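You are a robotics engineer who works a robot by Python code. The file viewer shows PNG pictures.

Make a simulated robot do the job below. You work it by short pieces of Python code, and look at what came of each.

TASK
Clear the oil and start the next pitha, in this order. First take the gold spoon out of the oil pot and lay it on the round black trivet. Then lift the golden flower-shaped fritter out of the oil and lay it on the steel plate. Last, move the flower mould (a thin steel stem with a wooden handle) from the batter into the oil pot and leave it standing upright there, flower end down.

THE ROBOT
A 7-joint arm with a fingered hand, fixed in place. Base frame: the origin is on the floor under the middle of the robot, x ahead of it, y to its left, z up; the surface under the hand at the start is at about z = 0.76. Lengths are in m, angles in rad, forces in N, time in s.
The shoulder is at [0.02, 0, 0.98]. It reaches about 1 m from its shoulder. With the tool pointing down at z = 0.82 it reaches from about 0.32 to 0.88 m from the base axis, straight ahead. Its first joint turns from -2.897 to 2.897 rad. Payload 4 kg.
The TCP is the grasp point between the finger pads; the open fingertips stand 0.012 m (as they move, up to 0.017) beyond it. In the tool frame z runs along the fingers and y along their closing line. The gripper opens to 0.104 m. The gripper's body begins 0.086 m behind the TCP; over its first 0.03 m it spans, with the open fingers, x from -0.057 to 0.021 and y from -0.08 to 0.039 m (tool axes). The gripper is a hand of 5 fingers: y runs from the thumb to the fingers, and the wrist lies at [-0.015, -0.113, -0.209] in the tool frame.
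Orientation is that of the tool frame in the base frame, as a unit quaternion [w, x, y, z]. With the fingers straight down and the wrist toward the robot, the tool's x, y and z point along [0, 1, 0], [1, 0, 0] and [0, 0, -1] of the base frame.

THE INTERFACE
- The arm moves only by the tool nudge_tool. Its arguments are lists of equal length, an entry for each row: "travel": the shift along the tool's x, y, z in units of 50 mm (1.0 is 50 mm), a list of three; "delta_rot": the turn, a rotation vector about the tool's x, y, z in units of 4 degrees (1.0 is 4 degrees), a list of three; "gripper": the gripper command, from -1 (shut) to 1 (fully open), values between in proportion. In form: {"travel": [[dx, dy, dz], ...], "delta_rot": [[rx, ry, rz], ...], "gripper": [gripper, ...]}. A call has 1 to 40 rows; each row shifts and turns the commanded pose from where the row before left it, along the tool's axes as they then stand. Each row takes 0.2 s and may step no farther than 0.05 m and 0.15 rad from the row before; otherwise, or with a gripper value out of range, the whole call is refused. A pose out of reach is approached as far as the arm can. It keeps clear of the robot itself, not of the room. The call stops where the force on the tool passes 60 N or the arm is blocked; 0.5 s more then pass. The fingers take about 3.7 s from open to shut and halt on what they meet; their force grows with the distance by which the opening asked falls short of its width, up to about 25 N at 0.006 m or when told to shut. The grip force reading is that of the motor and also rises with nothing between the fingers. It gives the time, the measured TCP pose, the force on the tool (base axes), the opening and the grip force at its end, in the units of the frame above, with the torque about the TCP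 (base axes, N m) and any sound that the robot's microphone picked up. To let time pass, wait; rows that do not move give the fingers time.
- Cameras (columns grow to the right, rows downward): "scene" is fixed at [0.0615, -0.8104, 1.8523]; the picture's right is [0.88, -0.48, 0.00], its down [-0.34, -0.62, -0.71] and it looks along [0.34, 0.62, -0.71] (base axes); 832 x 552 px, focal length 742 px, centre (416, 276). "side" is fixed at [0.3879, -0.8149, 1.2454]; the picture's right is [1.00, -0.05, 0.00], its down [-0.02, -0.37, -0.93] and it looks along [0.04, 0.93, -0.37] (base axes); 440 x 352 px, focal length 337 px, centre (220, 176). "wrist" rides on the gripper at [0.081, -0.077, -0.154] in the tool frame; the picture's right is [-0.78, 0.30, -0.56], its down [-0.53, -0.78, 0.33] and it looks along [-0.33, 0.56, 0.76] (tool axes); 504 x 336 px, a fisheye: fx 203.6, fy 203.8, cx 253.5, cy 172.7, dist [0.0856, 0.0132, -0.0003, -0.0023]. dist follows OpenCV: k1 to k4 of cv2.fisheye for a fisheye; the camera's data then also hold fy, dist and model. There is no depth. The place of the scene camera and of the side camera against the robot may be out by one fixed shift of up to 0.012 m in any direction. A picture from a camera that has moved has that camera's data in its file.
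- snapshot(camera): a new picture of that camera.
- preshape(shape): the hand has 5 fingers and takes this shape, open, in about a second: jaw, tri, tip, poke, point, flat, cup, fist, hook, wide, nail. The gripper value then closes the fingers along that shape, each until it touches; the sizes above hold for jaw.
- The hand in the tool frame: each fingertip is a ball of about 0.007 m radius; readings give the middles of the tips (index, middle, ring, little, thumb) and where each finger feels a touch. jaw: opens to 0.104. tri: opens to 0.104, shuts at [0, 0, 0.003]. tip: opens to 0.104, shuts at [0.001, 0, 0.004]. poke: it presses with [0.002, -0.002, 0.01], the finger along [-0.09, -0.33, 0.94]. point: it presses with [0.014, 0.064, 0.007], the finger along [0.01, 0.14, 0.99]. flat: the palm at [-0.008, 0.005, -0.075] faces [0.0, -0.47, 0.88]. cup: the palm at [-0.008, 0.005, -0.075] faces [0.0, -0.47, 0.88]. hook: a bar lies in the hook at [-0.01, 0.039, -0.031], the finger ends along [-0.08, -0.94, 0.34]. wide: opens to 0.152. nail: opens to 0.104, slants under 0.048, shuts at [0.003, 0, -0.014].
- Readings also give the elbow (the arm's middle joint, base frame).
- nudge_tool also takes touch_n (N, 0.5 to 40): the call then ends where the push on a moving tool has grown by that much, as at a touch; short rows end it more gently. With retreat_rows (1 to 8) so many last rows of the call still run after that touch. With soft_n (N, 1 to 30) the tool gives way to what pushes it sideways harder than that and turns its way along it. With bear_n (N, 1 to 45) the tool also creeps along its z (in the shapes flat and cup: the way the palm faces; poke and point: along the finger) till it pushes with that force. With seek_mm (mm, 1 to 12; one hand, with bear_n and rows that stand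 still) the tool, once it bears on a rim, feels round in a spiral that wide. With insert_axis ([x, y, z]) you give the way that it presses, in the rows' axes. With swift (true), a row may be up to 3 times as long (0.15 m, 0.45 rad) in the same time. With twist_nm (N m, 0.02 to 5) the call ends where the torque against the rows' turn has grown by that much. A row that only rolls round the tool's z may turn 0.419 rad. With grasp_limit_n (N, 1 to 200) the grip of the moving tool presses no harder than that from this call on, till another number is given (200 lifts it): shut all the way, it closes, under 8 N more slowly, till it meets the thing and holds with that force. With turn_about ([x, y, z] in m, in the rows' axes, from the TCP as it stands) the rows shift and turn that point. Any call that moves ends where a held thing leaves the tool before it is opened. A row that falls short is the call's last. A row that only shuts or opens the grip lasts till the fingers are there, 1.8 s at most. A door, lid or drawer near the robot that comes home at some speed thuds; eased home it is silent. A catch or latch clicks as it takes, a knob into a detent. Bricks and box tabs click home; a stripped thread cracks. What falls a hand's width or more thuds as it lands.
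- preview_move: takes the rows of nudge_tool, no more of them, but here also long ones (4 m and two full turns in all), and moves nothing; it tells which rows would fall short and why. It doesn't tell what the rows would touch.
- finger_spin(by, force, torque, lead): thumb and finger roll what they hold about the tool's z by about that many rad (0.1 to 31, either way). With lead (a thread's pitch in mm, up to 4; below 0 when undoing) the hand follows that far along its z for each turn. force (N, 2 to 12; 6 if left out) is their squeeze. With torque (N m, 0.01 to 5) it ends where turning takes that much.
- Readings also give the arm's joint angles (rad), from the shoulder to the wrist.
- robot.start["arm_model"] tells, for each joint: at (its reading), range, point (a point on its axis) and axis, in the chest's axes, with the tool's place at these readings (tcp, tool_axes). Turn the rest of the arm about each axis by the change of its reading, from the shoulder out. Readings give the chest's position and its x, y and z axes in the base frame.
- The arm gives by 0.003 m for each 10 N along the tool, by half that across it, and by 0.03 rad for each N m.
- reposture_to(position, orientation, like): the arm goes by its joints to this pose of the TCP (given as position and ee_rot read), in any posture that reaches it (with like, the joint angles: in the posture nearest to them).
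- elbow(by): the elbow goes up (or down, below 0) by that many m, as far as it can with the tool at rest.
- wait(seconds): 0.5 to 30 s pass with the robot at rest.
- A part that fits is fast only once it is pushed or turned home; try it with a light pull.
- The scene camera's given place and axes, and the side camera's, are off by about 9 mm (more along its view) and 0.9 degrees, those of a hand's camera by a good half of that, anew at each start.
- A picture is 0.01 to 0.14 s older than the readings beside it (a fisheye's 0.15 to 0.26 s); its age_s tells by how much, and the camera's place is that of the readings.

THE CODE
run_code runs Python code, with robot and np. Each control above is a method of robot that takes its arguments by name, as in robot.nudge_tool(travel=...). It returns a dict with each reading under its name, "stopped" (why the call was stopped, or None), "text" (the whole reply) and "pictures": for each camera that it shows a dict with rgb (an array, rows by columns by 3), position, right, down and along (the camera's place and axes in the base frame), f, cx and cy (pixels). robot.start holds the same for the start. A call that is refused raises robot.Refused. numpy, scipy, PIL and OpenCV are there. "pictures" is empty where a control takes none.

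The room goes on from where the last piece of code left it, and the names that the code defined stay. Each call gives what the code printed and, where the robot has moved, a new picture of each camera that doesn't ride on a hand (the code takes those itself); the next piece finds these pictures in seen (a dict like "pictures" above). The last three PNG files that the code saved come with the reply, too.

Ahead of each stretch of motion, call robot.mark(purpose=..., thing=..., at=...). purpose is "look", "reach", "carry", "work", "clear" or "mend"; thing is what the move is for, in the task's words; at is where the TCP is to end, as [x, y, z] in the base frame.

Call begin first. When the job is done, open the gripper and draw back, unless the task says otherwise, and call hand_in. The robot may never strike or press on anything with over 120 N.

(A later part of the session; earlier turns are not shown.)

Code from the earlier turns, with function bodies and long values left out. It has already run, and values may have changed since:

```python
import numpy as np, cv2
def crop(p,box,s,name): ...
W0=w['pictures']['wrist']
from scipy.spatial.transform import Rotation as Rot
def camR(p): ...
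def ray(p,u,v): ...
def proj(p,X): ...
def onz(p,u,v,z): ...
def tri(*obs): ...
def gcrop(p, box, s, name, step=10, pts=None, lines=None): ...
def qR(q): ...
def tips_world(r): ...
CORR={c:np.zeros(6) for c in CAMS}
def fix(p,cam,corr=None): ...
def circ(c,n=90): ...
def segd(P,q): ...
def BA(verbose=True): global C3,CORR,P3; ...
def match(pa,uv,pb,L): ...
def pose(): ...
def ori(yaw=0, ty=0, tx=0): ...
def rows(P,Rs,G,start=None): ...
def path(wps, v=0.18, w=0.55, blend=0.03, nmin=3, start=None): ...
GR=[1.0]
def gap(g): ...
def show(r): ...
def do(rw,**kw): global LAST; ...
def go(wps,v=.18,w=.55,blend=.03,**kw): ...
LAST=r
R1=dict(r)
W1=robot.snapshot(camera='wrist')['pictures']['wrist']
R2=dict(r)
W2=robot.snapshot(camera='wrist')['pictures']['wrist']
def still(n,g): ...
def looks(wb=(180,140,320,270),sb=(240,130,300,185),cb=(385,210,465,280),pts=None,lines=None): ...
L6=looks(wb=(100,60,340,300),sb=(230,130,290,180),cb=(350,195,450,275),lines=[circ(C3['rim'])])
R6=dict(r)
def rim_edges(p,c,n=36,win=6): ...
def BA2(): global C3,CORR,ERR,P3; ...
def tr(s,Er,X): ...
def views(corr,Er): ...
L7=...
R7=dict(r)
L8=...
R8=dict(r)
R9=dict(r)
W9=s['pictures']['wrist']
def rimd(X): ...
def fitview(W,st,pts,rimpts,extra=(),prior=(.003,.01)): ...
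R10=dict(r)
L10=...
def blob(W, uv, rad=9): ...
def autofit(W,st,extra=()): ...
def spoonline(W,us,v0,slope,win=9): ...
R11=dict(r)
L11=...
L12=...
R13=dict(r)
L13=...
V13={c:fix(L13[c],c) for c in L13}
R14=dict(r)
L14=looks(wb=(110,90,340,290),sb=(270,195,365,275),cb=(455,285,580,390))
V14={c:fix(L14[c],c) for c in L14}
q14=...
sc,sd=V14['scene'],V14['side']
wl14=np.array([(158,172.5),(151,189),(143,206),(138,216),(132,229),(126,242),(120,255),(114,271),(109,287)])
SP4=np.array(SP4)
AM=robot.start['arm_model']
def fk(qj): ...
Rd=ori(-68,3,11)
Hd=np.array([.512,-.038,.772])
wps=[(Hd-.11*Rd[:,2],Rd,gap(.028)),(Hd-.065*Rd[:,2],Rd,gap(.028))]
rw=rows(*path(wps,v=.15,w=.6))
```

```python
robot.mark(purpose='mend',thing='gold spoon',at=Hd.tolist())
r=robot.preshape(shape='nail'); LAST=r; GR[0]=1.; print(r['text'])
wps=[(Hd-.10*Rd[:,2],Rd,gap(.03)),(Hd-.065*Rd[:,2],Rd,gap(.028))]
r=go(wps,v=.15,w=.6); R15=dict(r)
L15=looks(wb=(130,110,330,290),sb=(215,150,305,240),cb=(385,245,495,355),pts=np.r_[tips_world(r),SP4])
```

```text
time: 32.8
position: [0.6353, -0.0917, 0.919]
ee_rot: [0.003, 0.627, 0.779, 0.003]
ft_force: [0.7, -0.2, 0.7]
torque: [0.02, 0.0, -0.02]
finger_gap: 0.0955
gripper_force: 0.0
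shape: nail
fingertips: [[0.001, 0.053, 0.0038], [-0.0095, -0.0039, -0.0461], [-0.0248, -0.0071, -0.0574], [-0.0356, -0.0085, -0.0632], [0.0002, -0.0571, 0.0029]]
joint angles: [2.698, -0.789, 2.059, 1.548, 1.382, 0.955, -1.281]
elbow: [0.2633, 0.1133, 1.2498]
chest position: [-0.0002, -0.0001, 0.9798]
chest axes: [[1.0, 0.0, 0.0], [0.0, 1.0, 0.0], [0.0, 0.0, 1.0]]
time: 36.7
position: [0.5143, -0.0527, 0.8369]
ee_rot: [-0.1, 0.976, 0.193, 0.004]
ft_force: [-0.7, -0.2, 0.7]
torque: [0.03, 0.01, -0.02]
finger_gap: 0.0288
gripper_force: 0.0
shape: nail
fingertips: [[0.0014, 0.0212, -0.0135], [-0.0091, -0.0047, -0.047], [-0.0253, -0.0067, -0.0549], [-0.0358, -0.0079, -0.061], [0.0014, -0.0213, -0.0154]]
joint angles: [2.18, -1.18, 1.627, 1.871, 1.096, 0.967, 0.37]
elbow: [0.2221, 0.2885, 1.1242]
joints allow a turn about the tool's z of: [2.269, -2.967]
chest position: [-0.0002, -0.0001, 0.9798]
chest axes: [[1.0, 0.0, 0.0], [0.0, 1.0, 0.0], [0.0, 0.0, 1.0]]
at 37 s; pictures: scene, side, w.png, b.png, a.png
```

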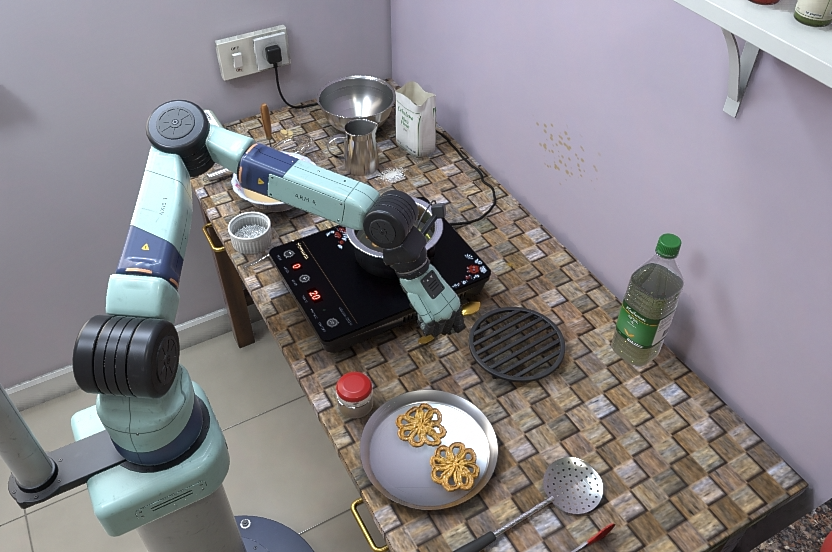

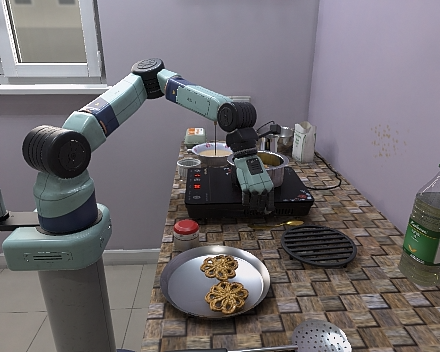

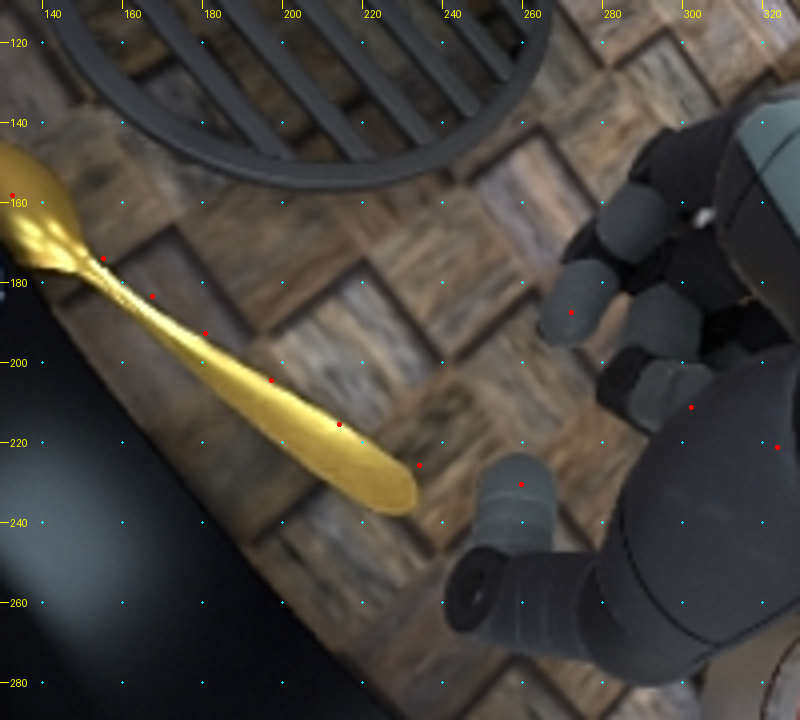

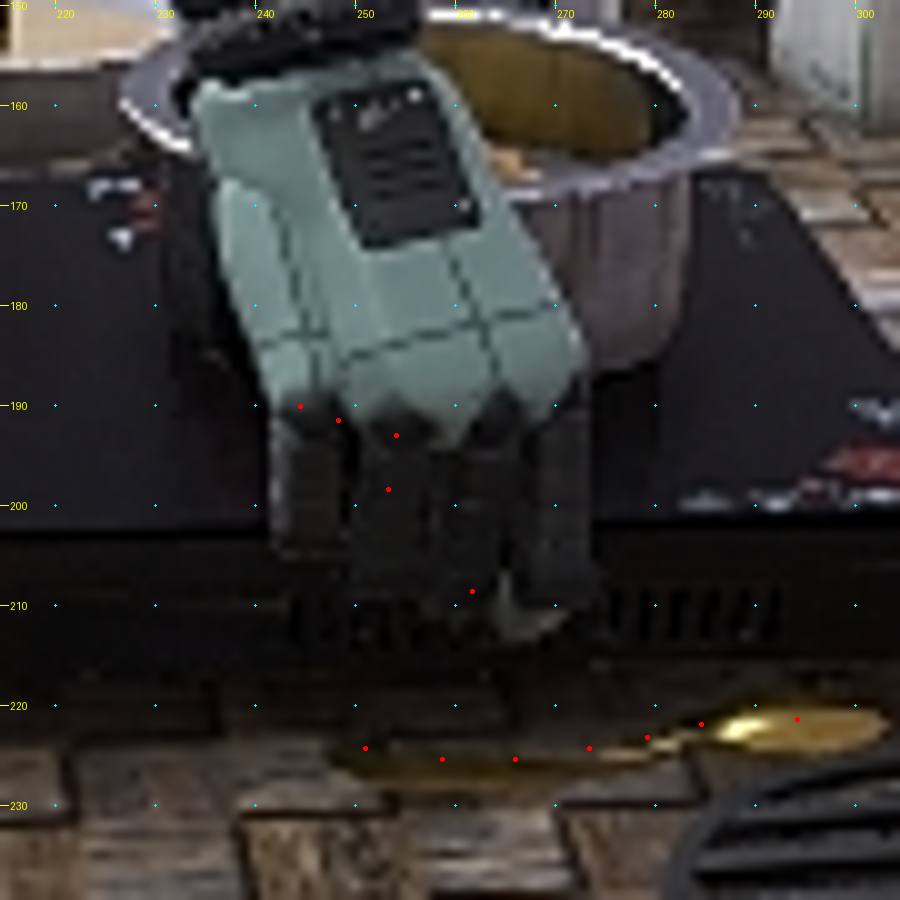

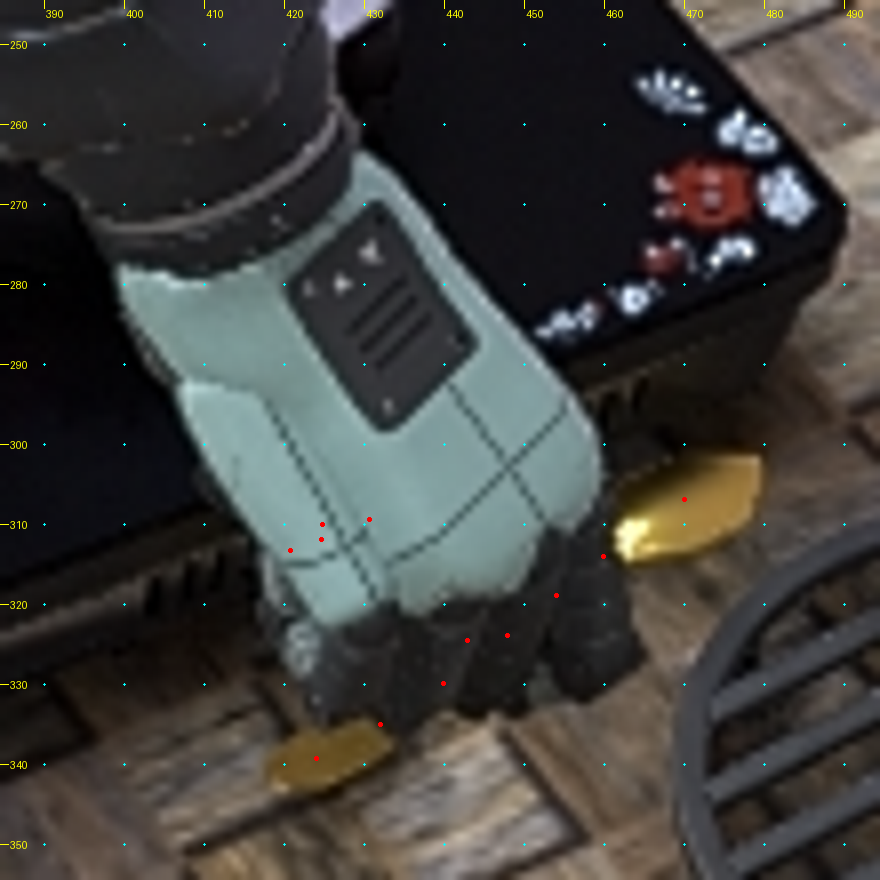

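```python
V15={c:fix(L15[c],c) for c in L15}
P3['t1']=np.array([.5975,-.035,.7605]); P3['t2']=np.array([.5574,-.0367,.7605])
gcrop(V15['wrist'],(40,60,340,320),4,'w.png',step=20,pts=[P3['rf'],P3['t1'],P3['t2']],lines=[circ(C3['triv']),circ(C3['rim']),np.linspace([.4,.0075,.825],[.68,.0075,.825],20)])
gcrop(V15['wrist'],(195,165,320,290),8,'a.png',pts=tips_world(R15))
p,R=pose()
def ontool(q,u,v,x=0):
    o,d=ray(q,u,v); o=R.T@(o-p); d=R.T@d; return o+d*(x-o[0])/d[0]
for uv in [(259,222.5),(258,250),(258,260),(255,270),(275,272),(285,262),(293,280),(310,278),(268,196),(278,172),(290,150)]:
    print(uv,ontool(V15['wrist'],*uv,.001))
```

```text
(259, 222.5) [ 0.001  -0.0129 -0.0093]
(258, 250) [ 0.001  -0.0376 -0.0206]
(258, 260) [ 0.001  -0.0453 -0.0246]
(255, 270) [ 0.001  -0.0527 -0.0248]
(275, 272) [ 0.001  -0.0529 -0.0466]
(285, 262) [ 0.001  -0.0463 -0.0532]
(293, 280) [ 0.001  -0.0566 -0.0635]
(310, 278) [ 0.001  -0.0549 -0.0751]
(268, 196) [ 0.001   0.0135 -0.0099]
(278, 172) [ 0.001   0.0393 -0.0141]
(290, 150) [ 0.001   0.0631 -0.0238]
at 37 s; pictures: w.png, a.png
```

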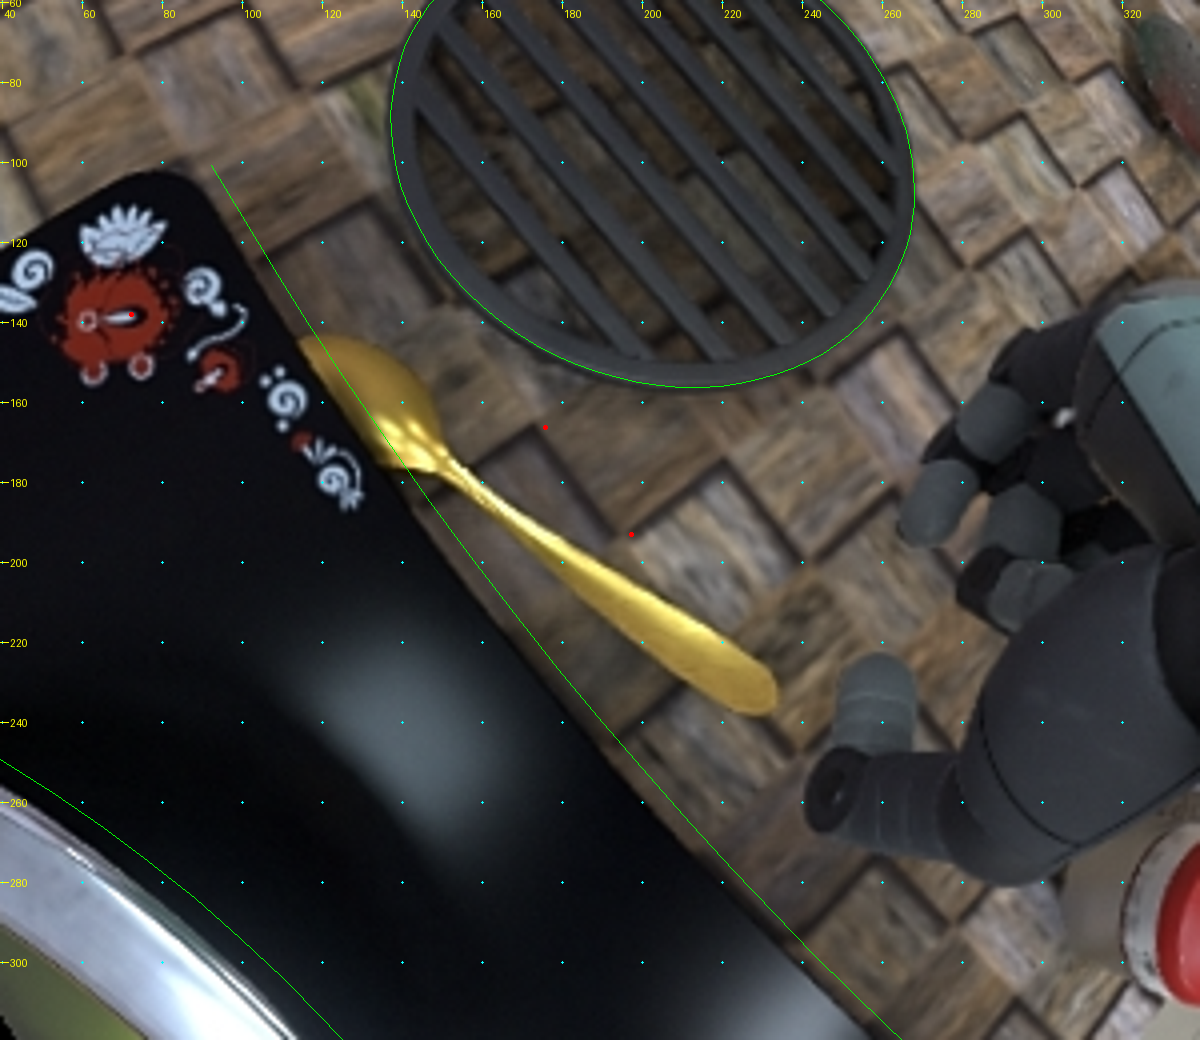

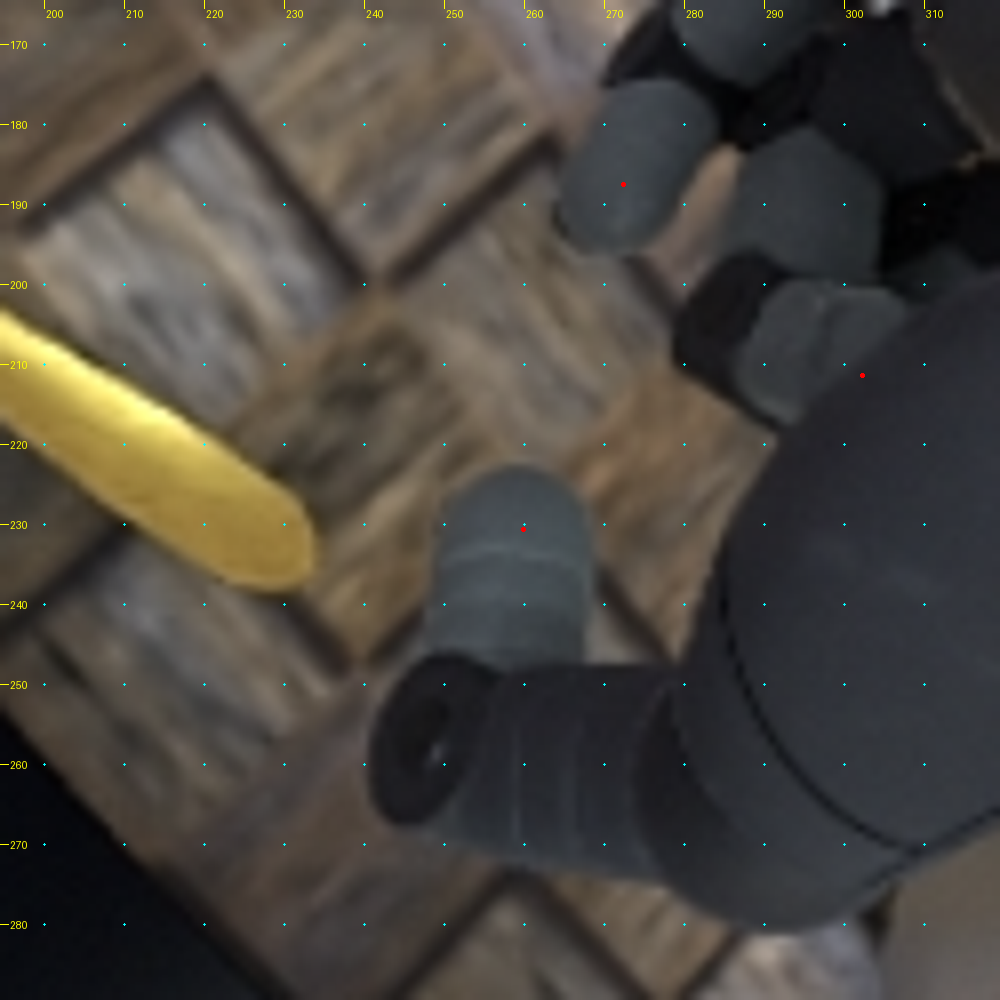

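```python
P3['t1']=onz(q14,153.5,222.5,.7605); P3['t2']=onz(q14,136,245,.7605); P3['t3']=onz(q14,157.5,264.5,.7605)
P3['o1']=onz(q14,143,139,.825); P3['o2']=onz(q14,145.3,146,.825); P3['sp']=onz(q14,144,170,.825)
q15,e15=fitview(L15['wrist'],R15,{'t1':(173.5,165.5),'t2':(197,194.5),'t3':(220.5,173.7),'o1':(62.7,152.2),'o2':(74.7,150.6),'sp':(111.3,159.2)},{'triv':[(136,88),(213,156.7),(268.3,110),(160,137.5)]},prior=(.002,.007))
wl15=np.array([(131,159),(150,175),(165,187),(180,198.5),(195,209.5),(210,220),(223,229),(232.5,235.5),(240,241)])
pt=p+e15[:3]
for uv in wl14[2:]:
    X,e,q=match(q14,uv,q15,wl15); print(uv,X,e,q,proj(sc,X),proj(sd,X))
print('end',tri((q14,109,287),(q15,232.5,235.5),(sc,418,341.5)))
for uv in [(460,314),(454,319),(448,324),(440,330),(432,335),(424,339.3)]:
    X,e,q=match(sc,uv,q15,wl15); print(uv,X,q,proj(sd,X))
print('hob edge',[onz(q15,*uv,.825) for uv in [(116,147),(160,208),(200,257),(250,312)]])
```

```text
err [-0.0003 -0.0025 -0.0016  0.0022  0.0027  0.0002] rms 1.0207512049679588
[143. 206.] [ 0.6073 -0.0079  0.7515] 0.0003 [150. 175.] [[461.2367 318.5221]] [[285.8069 227.0607]]
[138. 216.] [ 0.5927 -0.0124  0.746 ] 0.0001 [160.2632 183.2105] [[455.9602 324.5735]] [[280.8515 229.7478]]
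[132. 229.] [ 0.5734 -0.0186  0.7407] 0.0 [173.6842 193.6579] [[449.0397 332.0526]] [[274.3169 232.7603]]
[126. 242.] [ 0.5542 -0.0246  0.7352] 0.0002 [186.3158 203.1316] [[442.0454 339.5783]] [[267.7359 235.825 ]]
[120. 255.] [ 0.5345 -0.0301  0.7389] 0.0001 [199.7368 212.8158] [[434.7232 344.0566]] [[261.0357 235.9479]]
[114. 271.] [ 0.5112 -0.0384  0.7278] 0.0001 [213.4211 222.3684] [[426.2738 355.1999]] [[252.8546 241.332 ]]
[109. 287.] [ 0.4857 -0.0486  0.7053] 0.0 [225.     230.3684] [[417.2306 371.2135]] [[243.7532 250.7453]]
end (array([ 0.4953, -0.0394,  0.7775]), [0.0053, 0.003, 0.0028])
(460, 314) [ 0.6047 -0.0066  0.765 ] [150. 175.] [[285.1315 222.6284]]
(454, 319) [ 0.5879 -0.0115  0.7642] [162.6316 185.1053] [[279.5112 223.9297]]
(448, 324) [ 0.5718 -0.0161  0.763 ] [174.4737 194.2632] [[274.0516 225.3092]]
(440, 330) [ 0.5504 -0.0221  0.7634] [190.2632 206.0263] [[266.7417 226.5085]]
(432, 335) [ 0.5293 -0.0279  0.7666] [206.0526 217.2368] [[259.4681 226.7879]]
(424, 339.3) [ 0.5088 -0.0333  0.7713] [221.6316 228.0526] [[252.2943 226.5045]]
hob edge [array([0.6306, 0.0085, 0.825 ]), array([0.5689, 0.0079, 0.825 ]), array([0.5165, 0.008 , 0.825 ]), array([0.443 , 0.0097, 0.825 ])]
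at 37 s; pictures: none, as the robot has not moved
```

```python
Rd=ori(-63,5,12); Cd=np.array([.5095,-.0335,.7725]); Gd=Cd-e15[:3]-.0033*Rd[:,2]
robot.mark(purpose='mend',thing='gold spoon',at=Gd.tolist())
r=robot.preshape(shape='tip'); LAST=r; GR[0]=gap(.026); print(r['fingertips'])
P,Rs,G=path([(Gd-.03*Rd[:,2],Rd,gap(.026))],v=.018,w=.3)
print(len(P))
r=do(rows(P,Rs,G)); R16=dict(r)
L16=looks(wb=(130,110,330,310),sb=(215,150,305,240),cb=(385,245,495,355),pts=np.r_[tips_world(r),[Cd,P3['t1'],P3['t2'],P3['t3']]],lines=[np.linspace([.4,.008,.825],[.68,.008,.825],20)])
```

```text
[[-0.0007, 0.0559, 0.0021], [-0.0091, -0.0047, -0.047], [-0.0253, -0.0067, -0.0549], [-0.0362, -0.0082, -0.0614], [0.0012, -0.0568, 0.0022]]
13
time: 40.7
position: [0.5086, -0.0382, 0.806]
ee_rot: [-0.108, 0.966, 0.232, 0.019]
ft_force: [0.2, 0.4, 0.1]
torque: [-0.02, 0.01, 0.0]
finger_gap: 0.0263
gripper_force: 0.0
shape: tip
fingertips: [[-0.0005, 0.0198, 0.0037], [-0.0091, -0.0047, -0.047], [-0.0253, -0.0067, -0.0549], [-0.0368, -0.0075, -0.0616], [0.0004, -0.0216, 0.0025]]
joint angles: [2.157, -1.164, 1.71, 1.934, 1.197, 0.857, 0.267]
elbow: [0.2147, 0.2913, 1.1302]
joints allow a turn about the tool's z of: [2.618, -3.142]
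chest position: [-0.0002, -0.0001, 0.9798]
chest axes: [[1.0, 0.0, 0.0], [0.0, 1.0, 0.0], [0.0, 0.0, 1.0]]
at 41 s; pictures: scene, side, w.png, b.png, a.png
```

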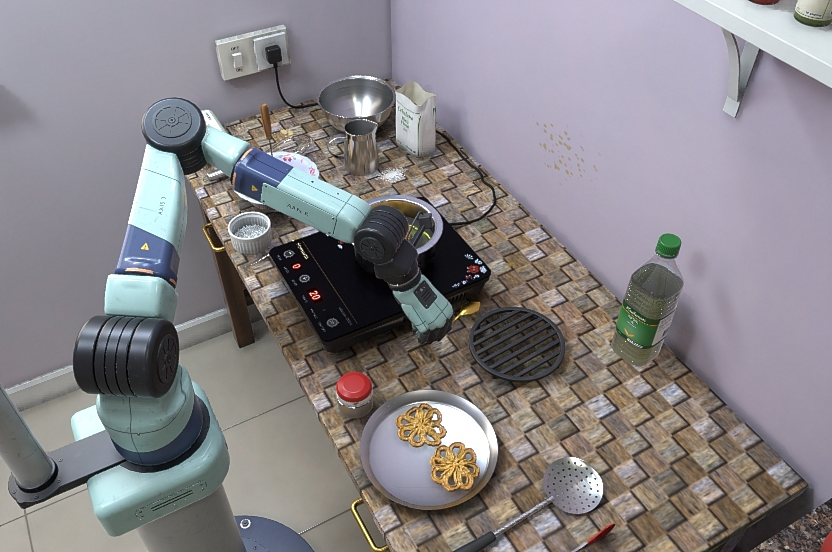

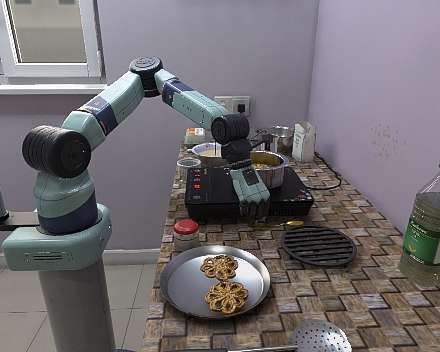

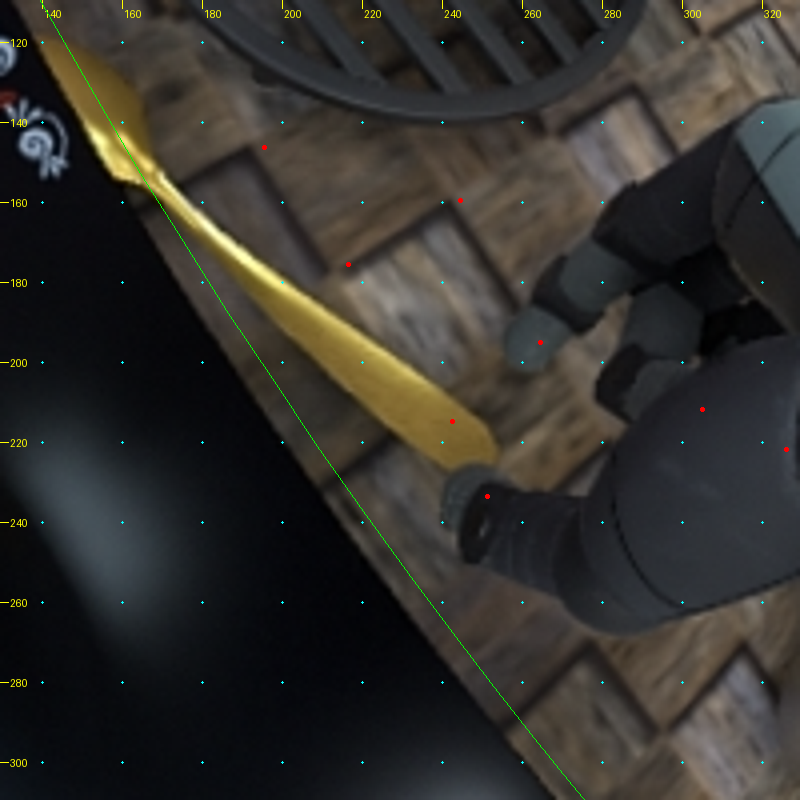

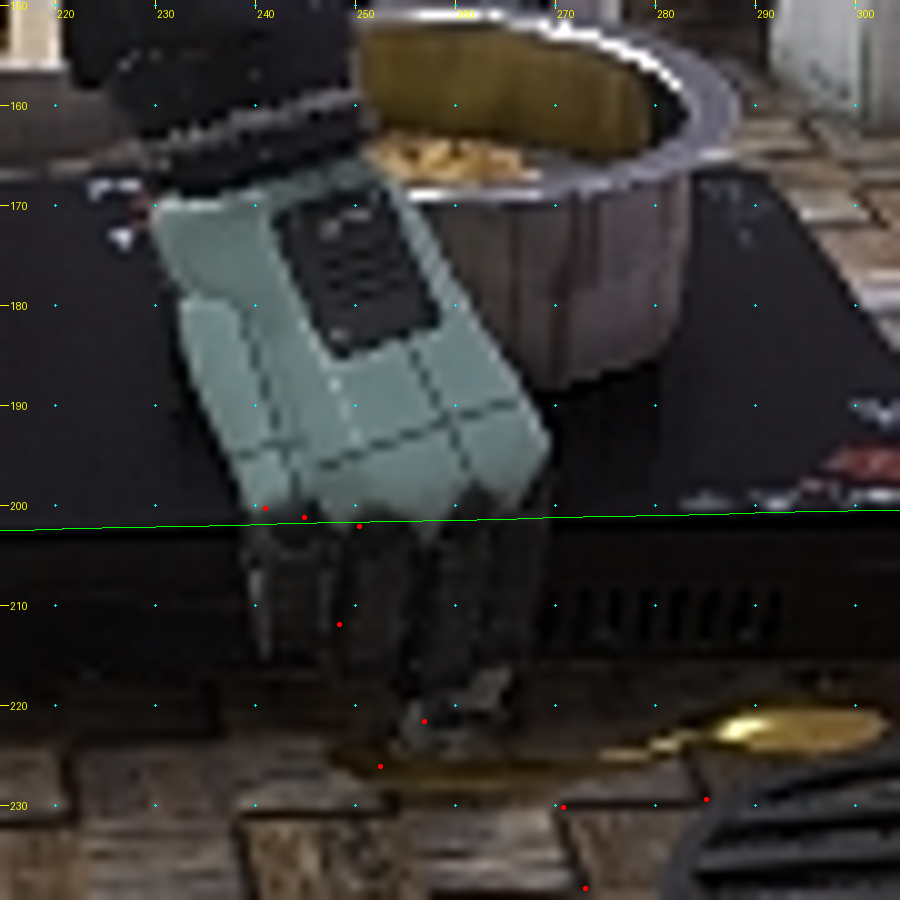

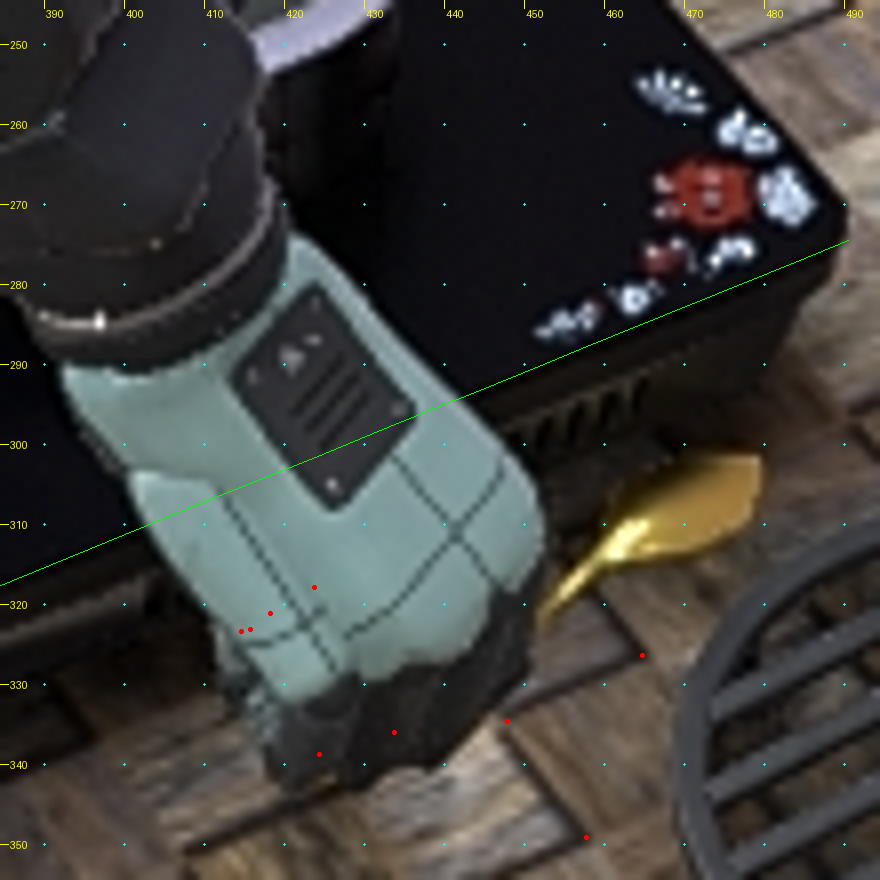

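```python
pairs=[(W0,robot.start),(W1,R1),(W2,R2),(L6['wrist'],R6),(L7['wrist'],R7),(L8['wrist'],R8),(W9,R9),(L10['wrist'],R10),(L11['wrist'],R11),(L13['wrist'],R13),(L14['wrist'],R14),(L15['wrist'],R15),(L16['wrist'],R16)]
cp=[];cr=[]
for W,s_ in pairs:
    Q=qR(s_['ee_rot']); cp.append(Q.T@(W['position']-np.array(s_['position']))); cr.append(Q.T@camR(W))
CP=np.mean(cp,0); CR=Rot.from_matrix(cr).mean().as_matrix()
for a,b in zip(cp,cr): print(a-CP,Rot.from_matrix(CR.T@b).as_rotvec())
print(CP,CR.T)
CPt=CP+CR@CORR['wrist'][:3]; CRt=CR@Rot.from_rotvec(CORR['wrist'][3:]).as_matrix()
def truehand(q):
    Q=camR(q)@CRt.T; return q['position']-Q@CPt,Q
def toolcam(W):
    q=dict(W); q['position']=CPt; q['right'],q['down'],q['along']=CRt.T; return q
print(proj(toolcam(L16['wrist']),np.array(R16['fingertips'])[[0,4]]))
gcrop(fix(L16['wrist'],'wrist'),(50,50,310,270),4,'w.png',step=20,pts=[P3[k] for k in ('t1','t2','t3','o1','o2','sp')],lines=[circ(C3['triv'])])
```

```text
[-0.0004  0.0004 -0.0006] [ 0.0004 -0.0003  0.0013]
[ 0.0001 -0.0003 -0.0018] [ 0.0013  0.0002 -0.0012]
[ 0.0002 -0.0009 -0.0005] [ 0.     -0.      0.0025]
[-0.0012  0.0013  0.0014] [-0.0022  0.0016  0.0009]
[-0.001  -0.0001  0.0004] [ 0.0016 -0.001  -0.0024]
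[-0.001  -0.0001  0.0004] [ 0.0019 -0.0008 -0.0028]
[0.0029 0.0004 0.002 ] [-0.0024  0.0039 -0.0021]
[-0.001  -0.0005 -0.0014] [ 0.0003 -0.0003  0.0002]
[ 0.      0.001  -0.0001] [ 0.0005 -0.0018  0.0007]
[ 0.0009 -0.0007  0.0003] [0.0001 0.0007 0.0007]
[-0.0011 -0.0002  0.    ] [ 0.0014 -0.001   0.0023]
[-0.0009  0.0003 -0.0001] [-0.0009 -0.0018  0.0004]
[ 0.0024 -0.0007  0.    ] [-0.0021  0.0007 -0.0005]
[ 0.0813 -0.0764 -0.1536] [[-0.7758  0.2962 -0.5571]
 [-0.5353 -0.7763  0.3327]
 [-0.334   0.5564  0.7608]]
[[262.7703 194.9156]
 [249.2309 233.7933]]
at 41 s; pictures: w.png
```

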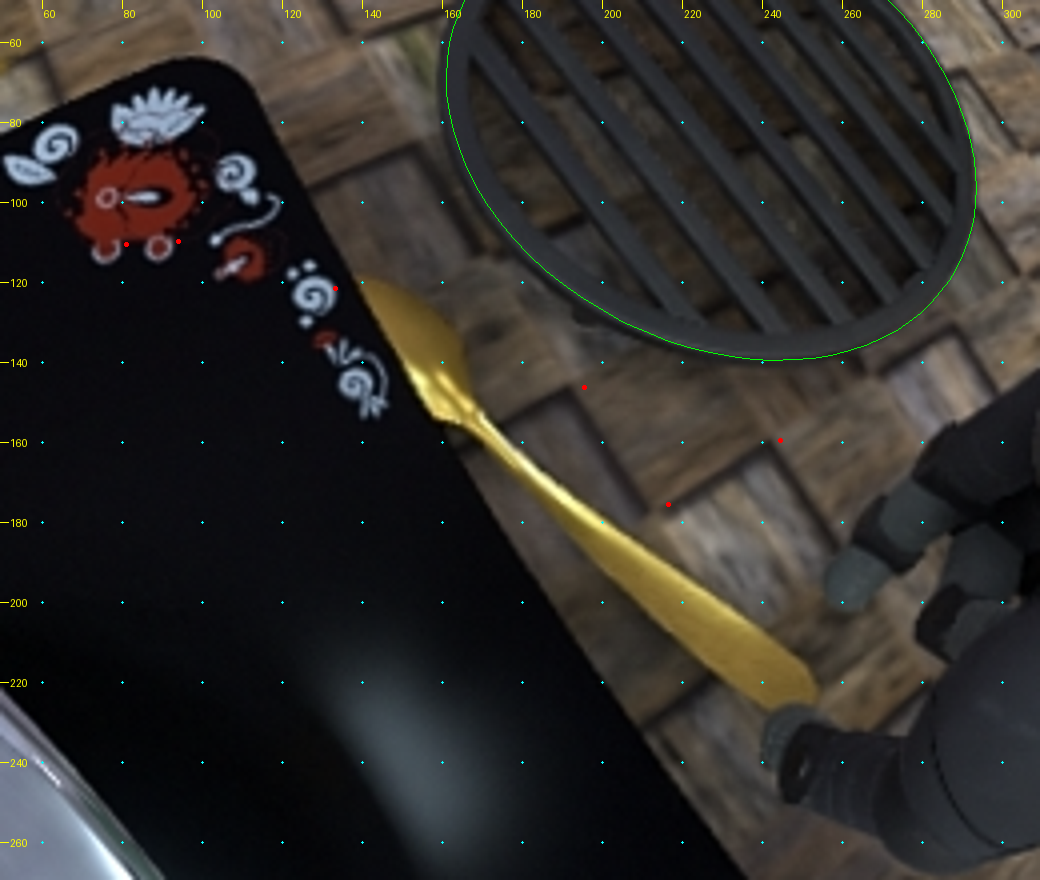

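```python
q16,e16=fitview(L16['wrist'],R16,{'t1':(192.7,145.8),'t2':(214,176.8),'t3':(242.5,159.7),'o1':(75.7,111.8),'o2':(89,111),'sp':(127.8,123)},{'triv':[(160,70),(243,139.7),(293.3,98),(180,112.5)]},prior=(.002,.007))
pt,Rr=truehand(q16); p,R=pose(); print(pt,p,Rot.from_matrix(R.T@Rr).as_rotvec())
print('handle',[onz(q16,*uv,z) for uv,z in [((240,214.5),.771),((215,196),.765),((190,175),.763)]], proj(q16,Cd))
Cd=np.array([.511,-.033,.7722]); Gd=Cd-.0033*Rd[:,2]
P,Rs,G=path([(Gd,Rr,gap(.026))],v=.04,start=(pt,Rr))
r=do(rows(P,Rs,G,start=(pt,Rr)),touch_n=3)
if not r['stopped']: r=do(still(1,-1),grasp_limit_n=4)
R17=dict(r)
L17=looks(wb=(170,130,320,290),sb=(215,170,305,245),cb=(385,265,495,365))
```

```text
err [-0.0006 -0.0035 -0.0011  0.0081  0.0042  0.0001] rms 0.7781713119257807
[ 0.5093 -0.0399  0.8053] [ 0.5086 -0.0382  0.806 ] [ 0.0105 -0.0015  0.0018]
handle [array([ 0.5107, -0.0348,  0.771 ]), array([ 0.541 , -0.0251,  0.765 ]), array([ 0.5733, -0.0155,  0.763 ])] [[240.2253 216.1273]]
time: 42.5
position: [0.5123, -0.0309, 0.7755]
ee_rot: [-0.107, 0.967, 0.232, 0.019]
ft_force: [0.8, 0.5, 2.6]
torque: [-0.07, -0.06, 0.02]
finger_gap: 0.0263
gripper_force: 0.0
shape: tip
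fingertips: [[-0.0005, 0.0198, 0.0037], [-0.0091, -0.0047, -0.047], [-0.0253, -0.0067, -0.0549], [-0.0368, -0.0075, -0.0616], [0.0004, -0.0216, 0.0025]]
touch: [[0.0031, 0.0216, 0.0122], -, -, -, -]
joint angles: [2.164, -1.199, 1.775, 1.937, 1.25, 0.808, 0.269]
elbow: [0.2155, 0.2947, 1.1185]
joints allow a turn about the tool's z of: [2.618, -3.142]
chest position: [-0.0002, -0.0001, 0.9798]
chest axes: [[1.0, 0.0, 0.0], [0.0, 1.0, 0.0], [0.0, 0.0, 1.0]]
time: 43.9
position: [0.5104, -0.0302, 0.7752]
ee_rot: [-0.108, 0.967, 0.232, 0.018]
ft_force: [-0.8, 0.4, -0.2]
mean force: [0.34, -0.11, 0.98]
torque: [-0.03, -0.03, -0.02]
finger_gap: 0.01
gripper_force: 4.1
shape: tip
fingertips: [[0.0016, 0.0075, 0.0033], [-0.0084, -0.0031, -0.0528], [-0.0246, -0.0076, -0.0609], [-0.0363, -0.0083, -0.0669], [0.0012, -0.012, 0.002]]
touch: [[0.0012, 0.0026, 0.0043], -, -, -, [-0.0041, -0.0118, 0.0103]]
joint angles: [2.164, -1.199, 1.777, 1.939, 1.251, 0.808, 0.269]
elbow: [0.2155, 0.2947, 1.1185]
joints allow a turn about the tool's z of: [2.618, -3.142]
chest position: [-0.0002, -0.0001, 0.9798]
chest axes: [[1.0, 0.0, 0.0], [0.0, 1.0, 0.0], [0.0, 0.0, 1.0]]
at 44 s; pictures: scene, side, w.png, b.png, a.png
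```

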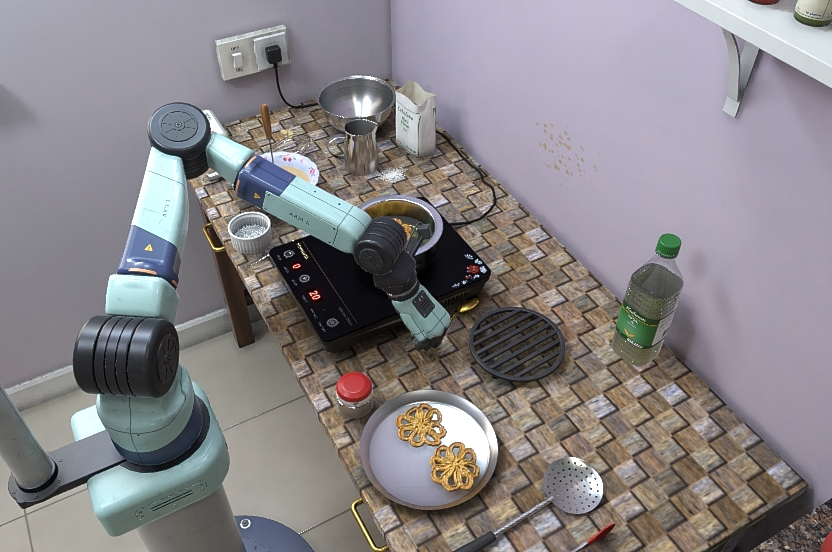

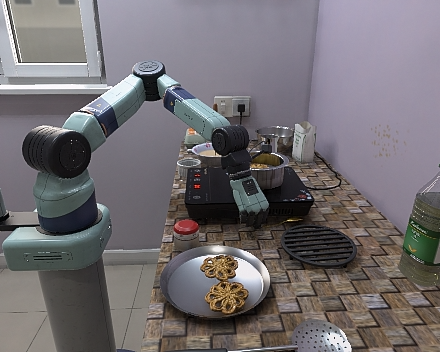

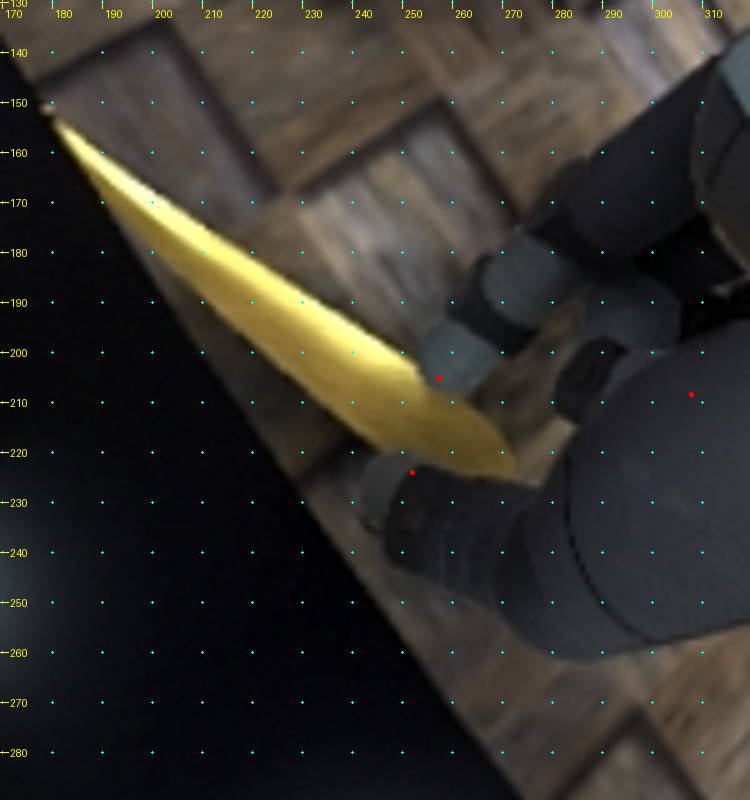

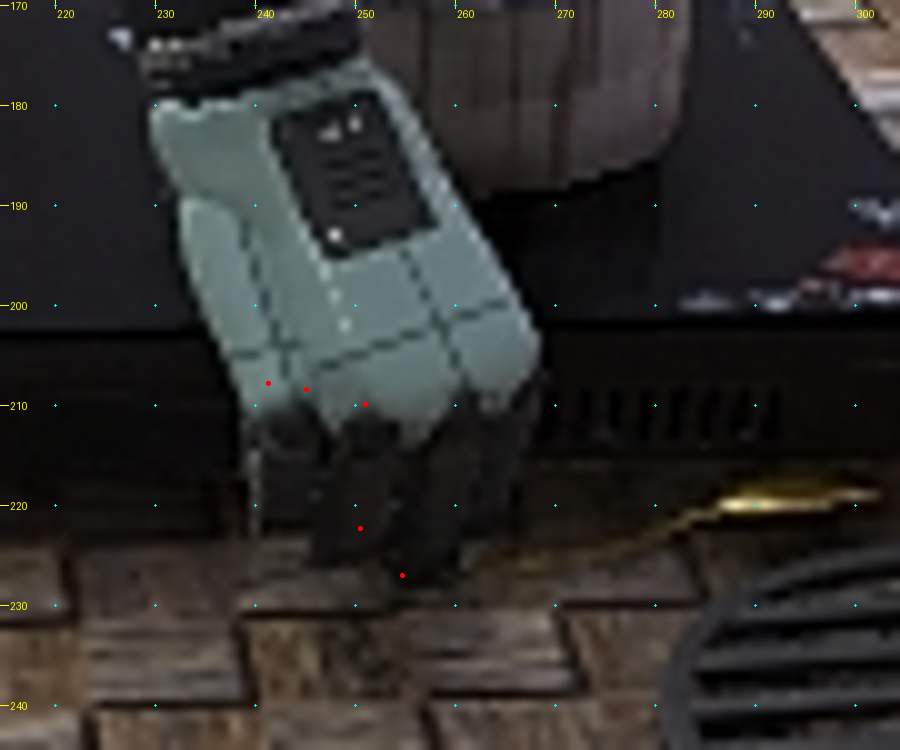

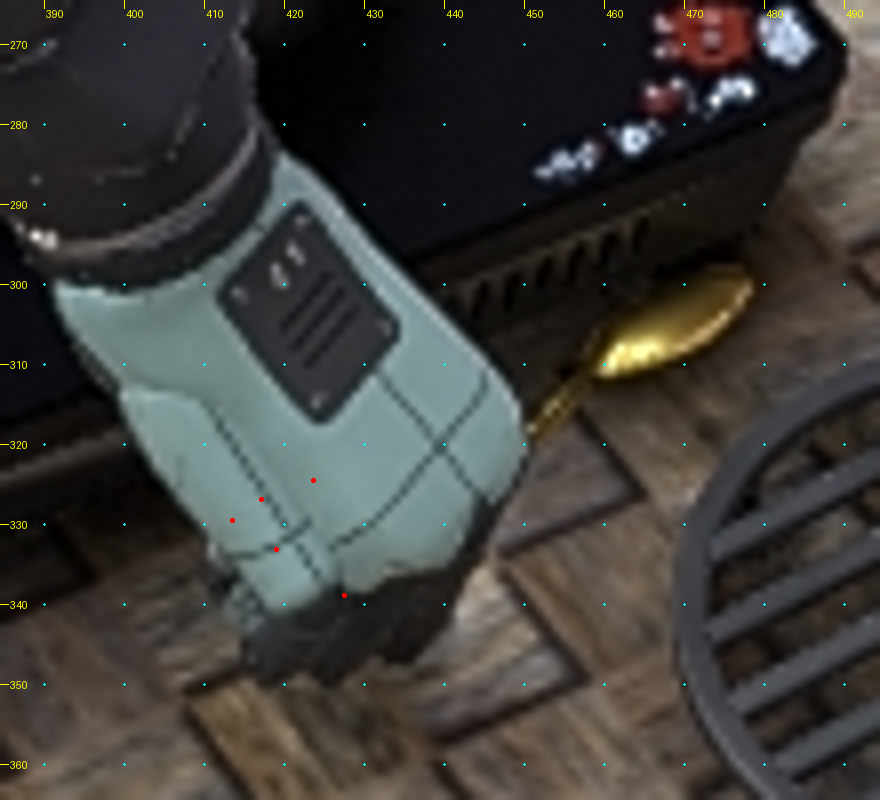

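```python
p,R=pose()
tg=p+[-.066,-.06,.003]
robot.mark(purpose='mend',thing='gold spoon',at=tg.tolist())
r=go([(p+[-.006,-.005,.003],R,-1),(tg,Rot.from_euler('z',6,degrees=True).as_matrix()@R,-1)],v=.07,blend=.005); R18=dict(r)
L18=looks(wb=(90,60,330,300),sb=(190,170,300,260),cb=(365,275,495,395))
```

```text
time: 46.6
position: [0.4468, -0.0929, 0.7787]
ee_rot: [-0.111, 0.953, 0.283, 0.015]
ft_force: [0.5, 0.6, 0.0]
torque: [0.0, -0.01, -0.01]
finger_gap: 0.0
gripper_force: 0.8
shape: tip
fingertips: [[0.0016, 0.0059, 0.0053], [-0.0074, -0.0033, -0.0482], [-0.0253, -0.0071, -0.0564], [-0.0373, -0.008, -0.0628], [-0.0004, -0.0092, 0.0031]]
joint angles: [2.262, -1.044, 1.803, 2.143, 1.415, 0.695, -0.225]
elbow: [0.2288, 0.2547, 1.1714]
joints allow a turn about the tool's z of: [2.793, -2.269]
chest position: [-0.0002, -0.0001, 0.9798]
chest axes: [[1.0, 0.0, 0.0], [0.0, 1.0, 0.0], [0.0, 0.0, 1.0]]
stopped in row 10: the held thing left the tool; the commanded pose is now the measured one
at 47 s; pictures: scene, side, w.png, b.png, a.png
```

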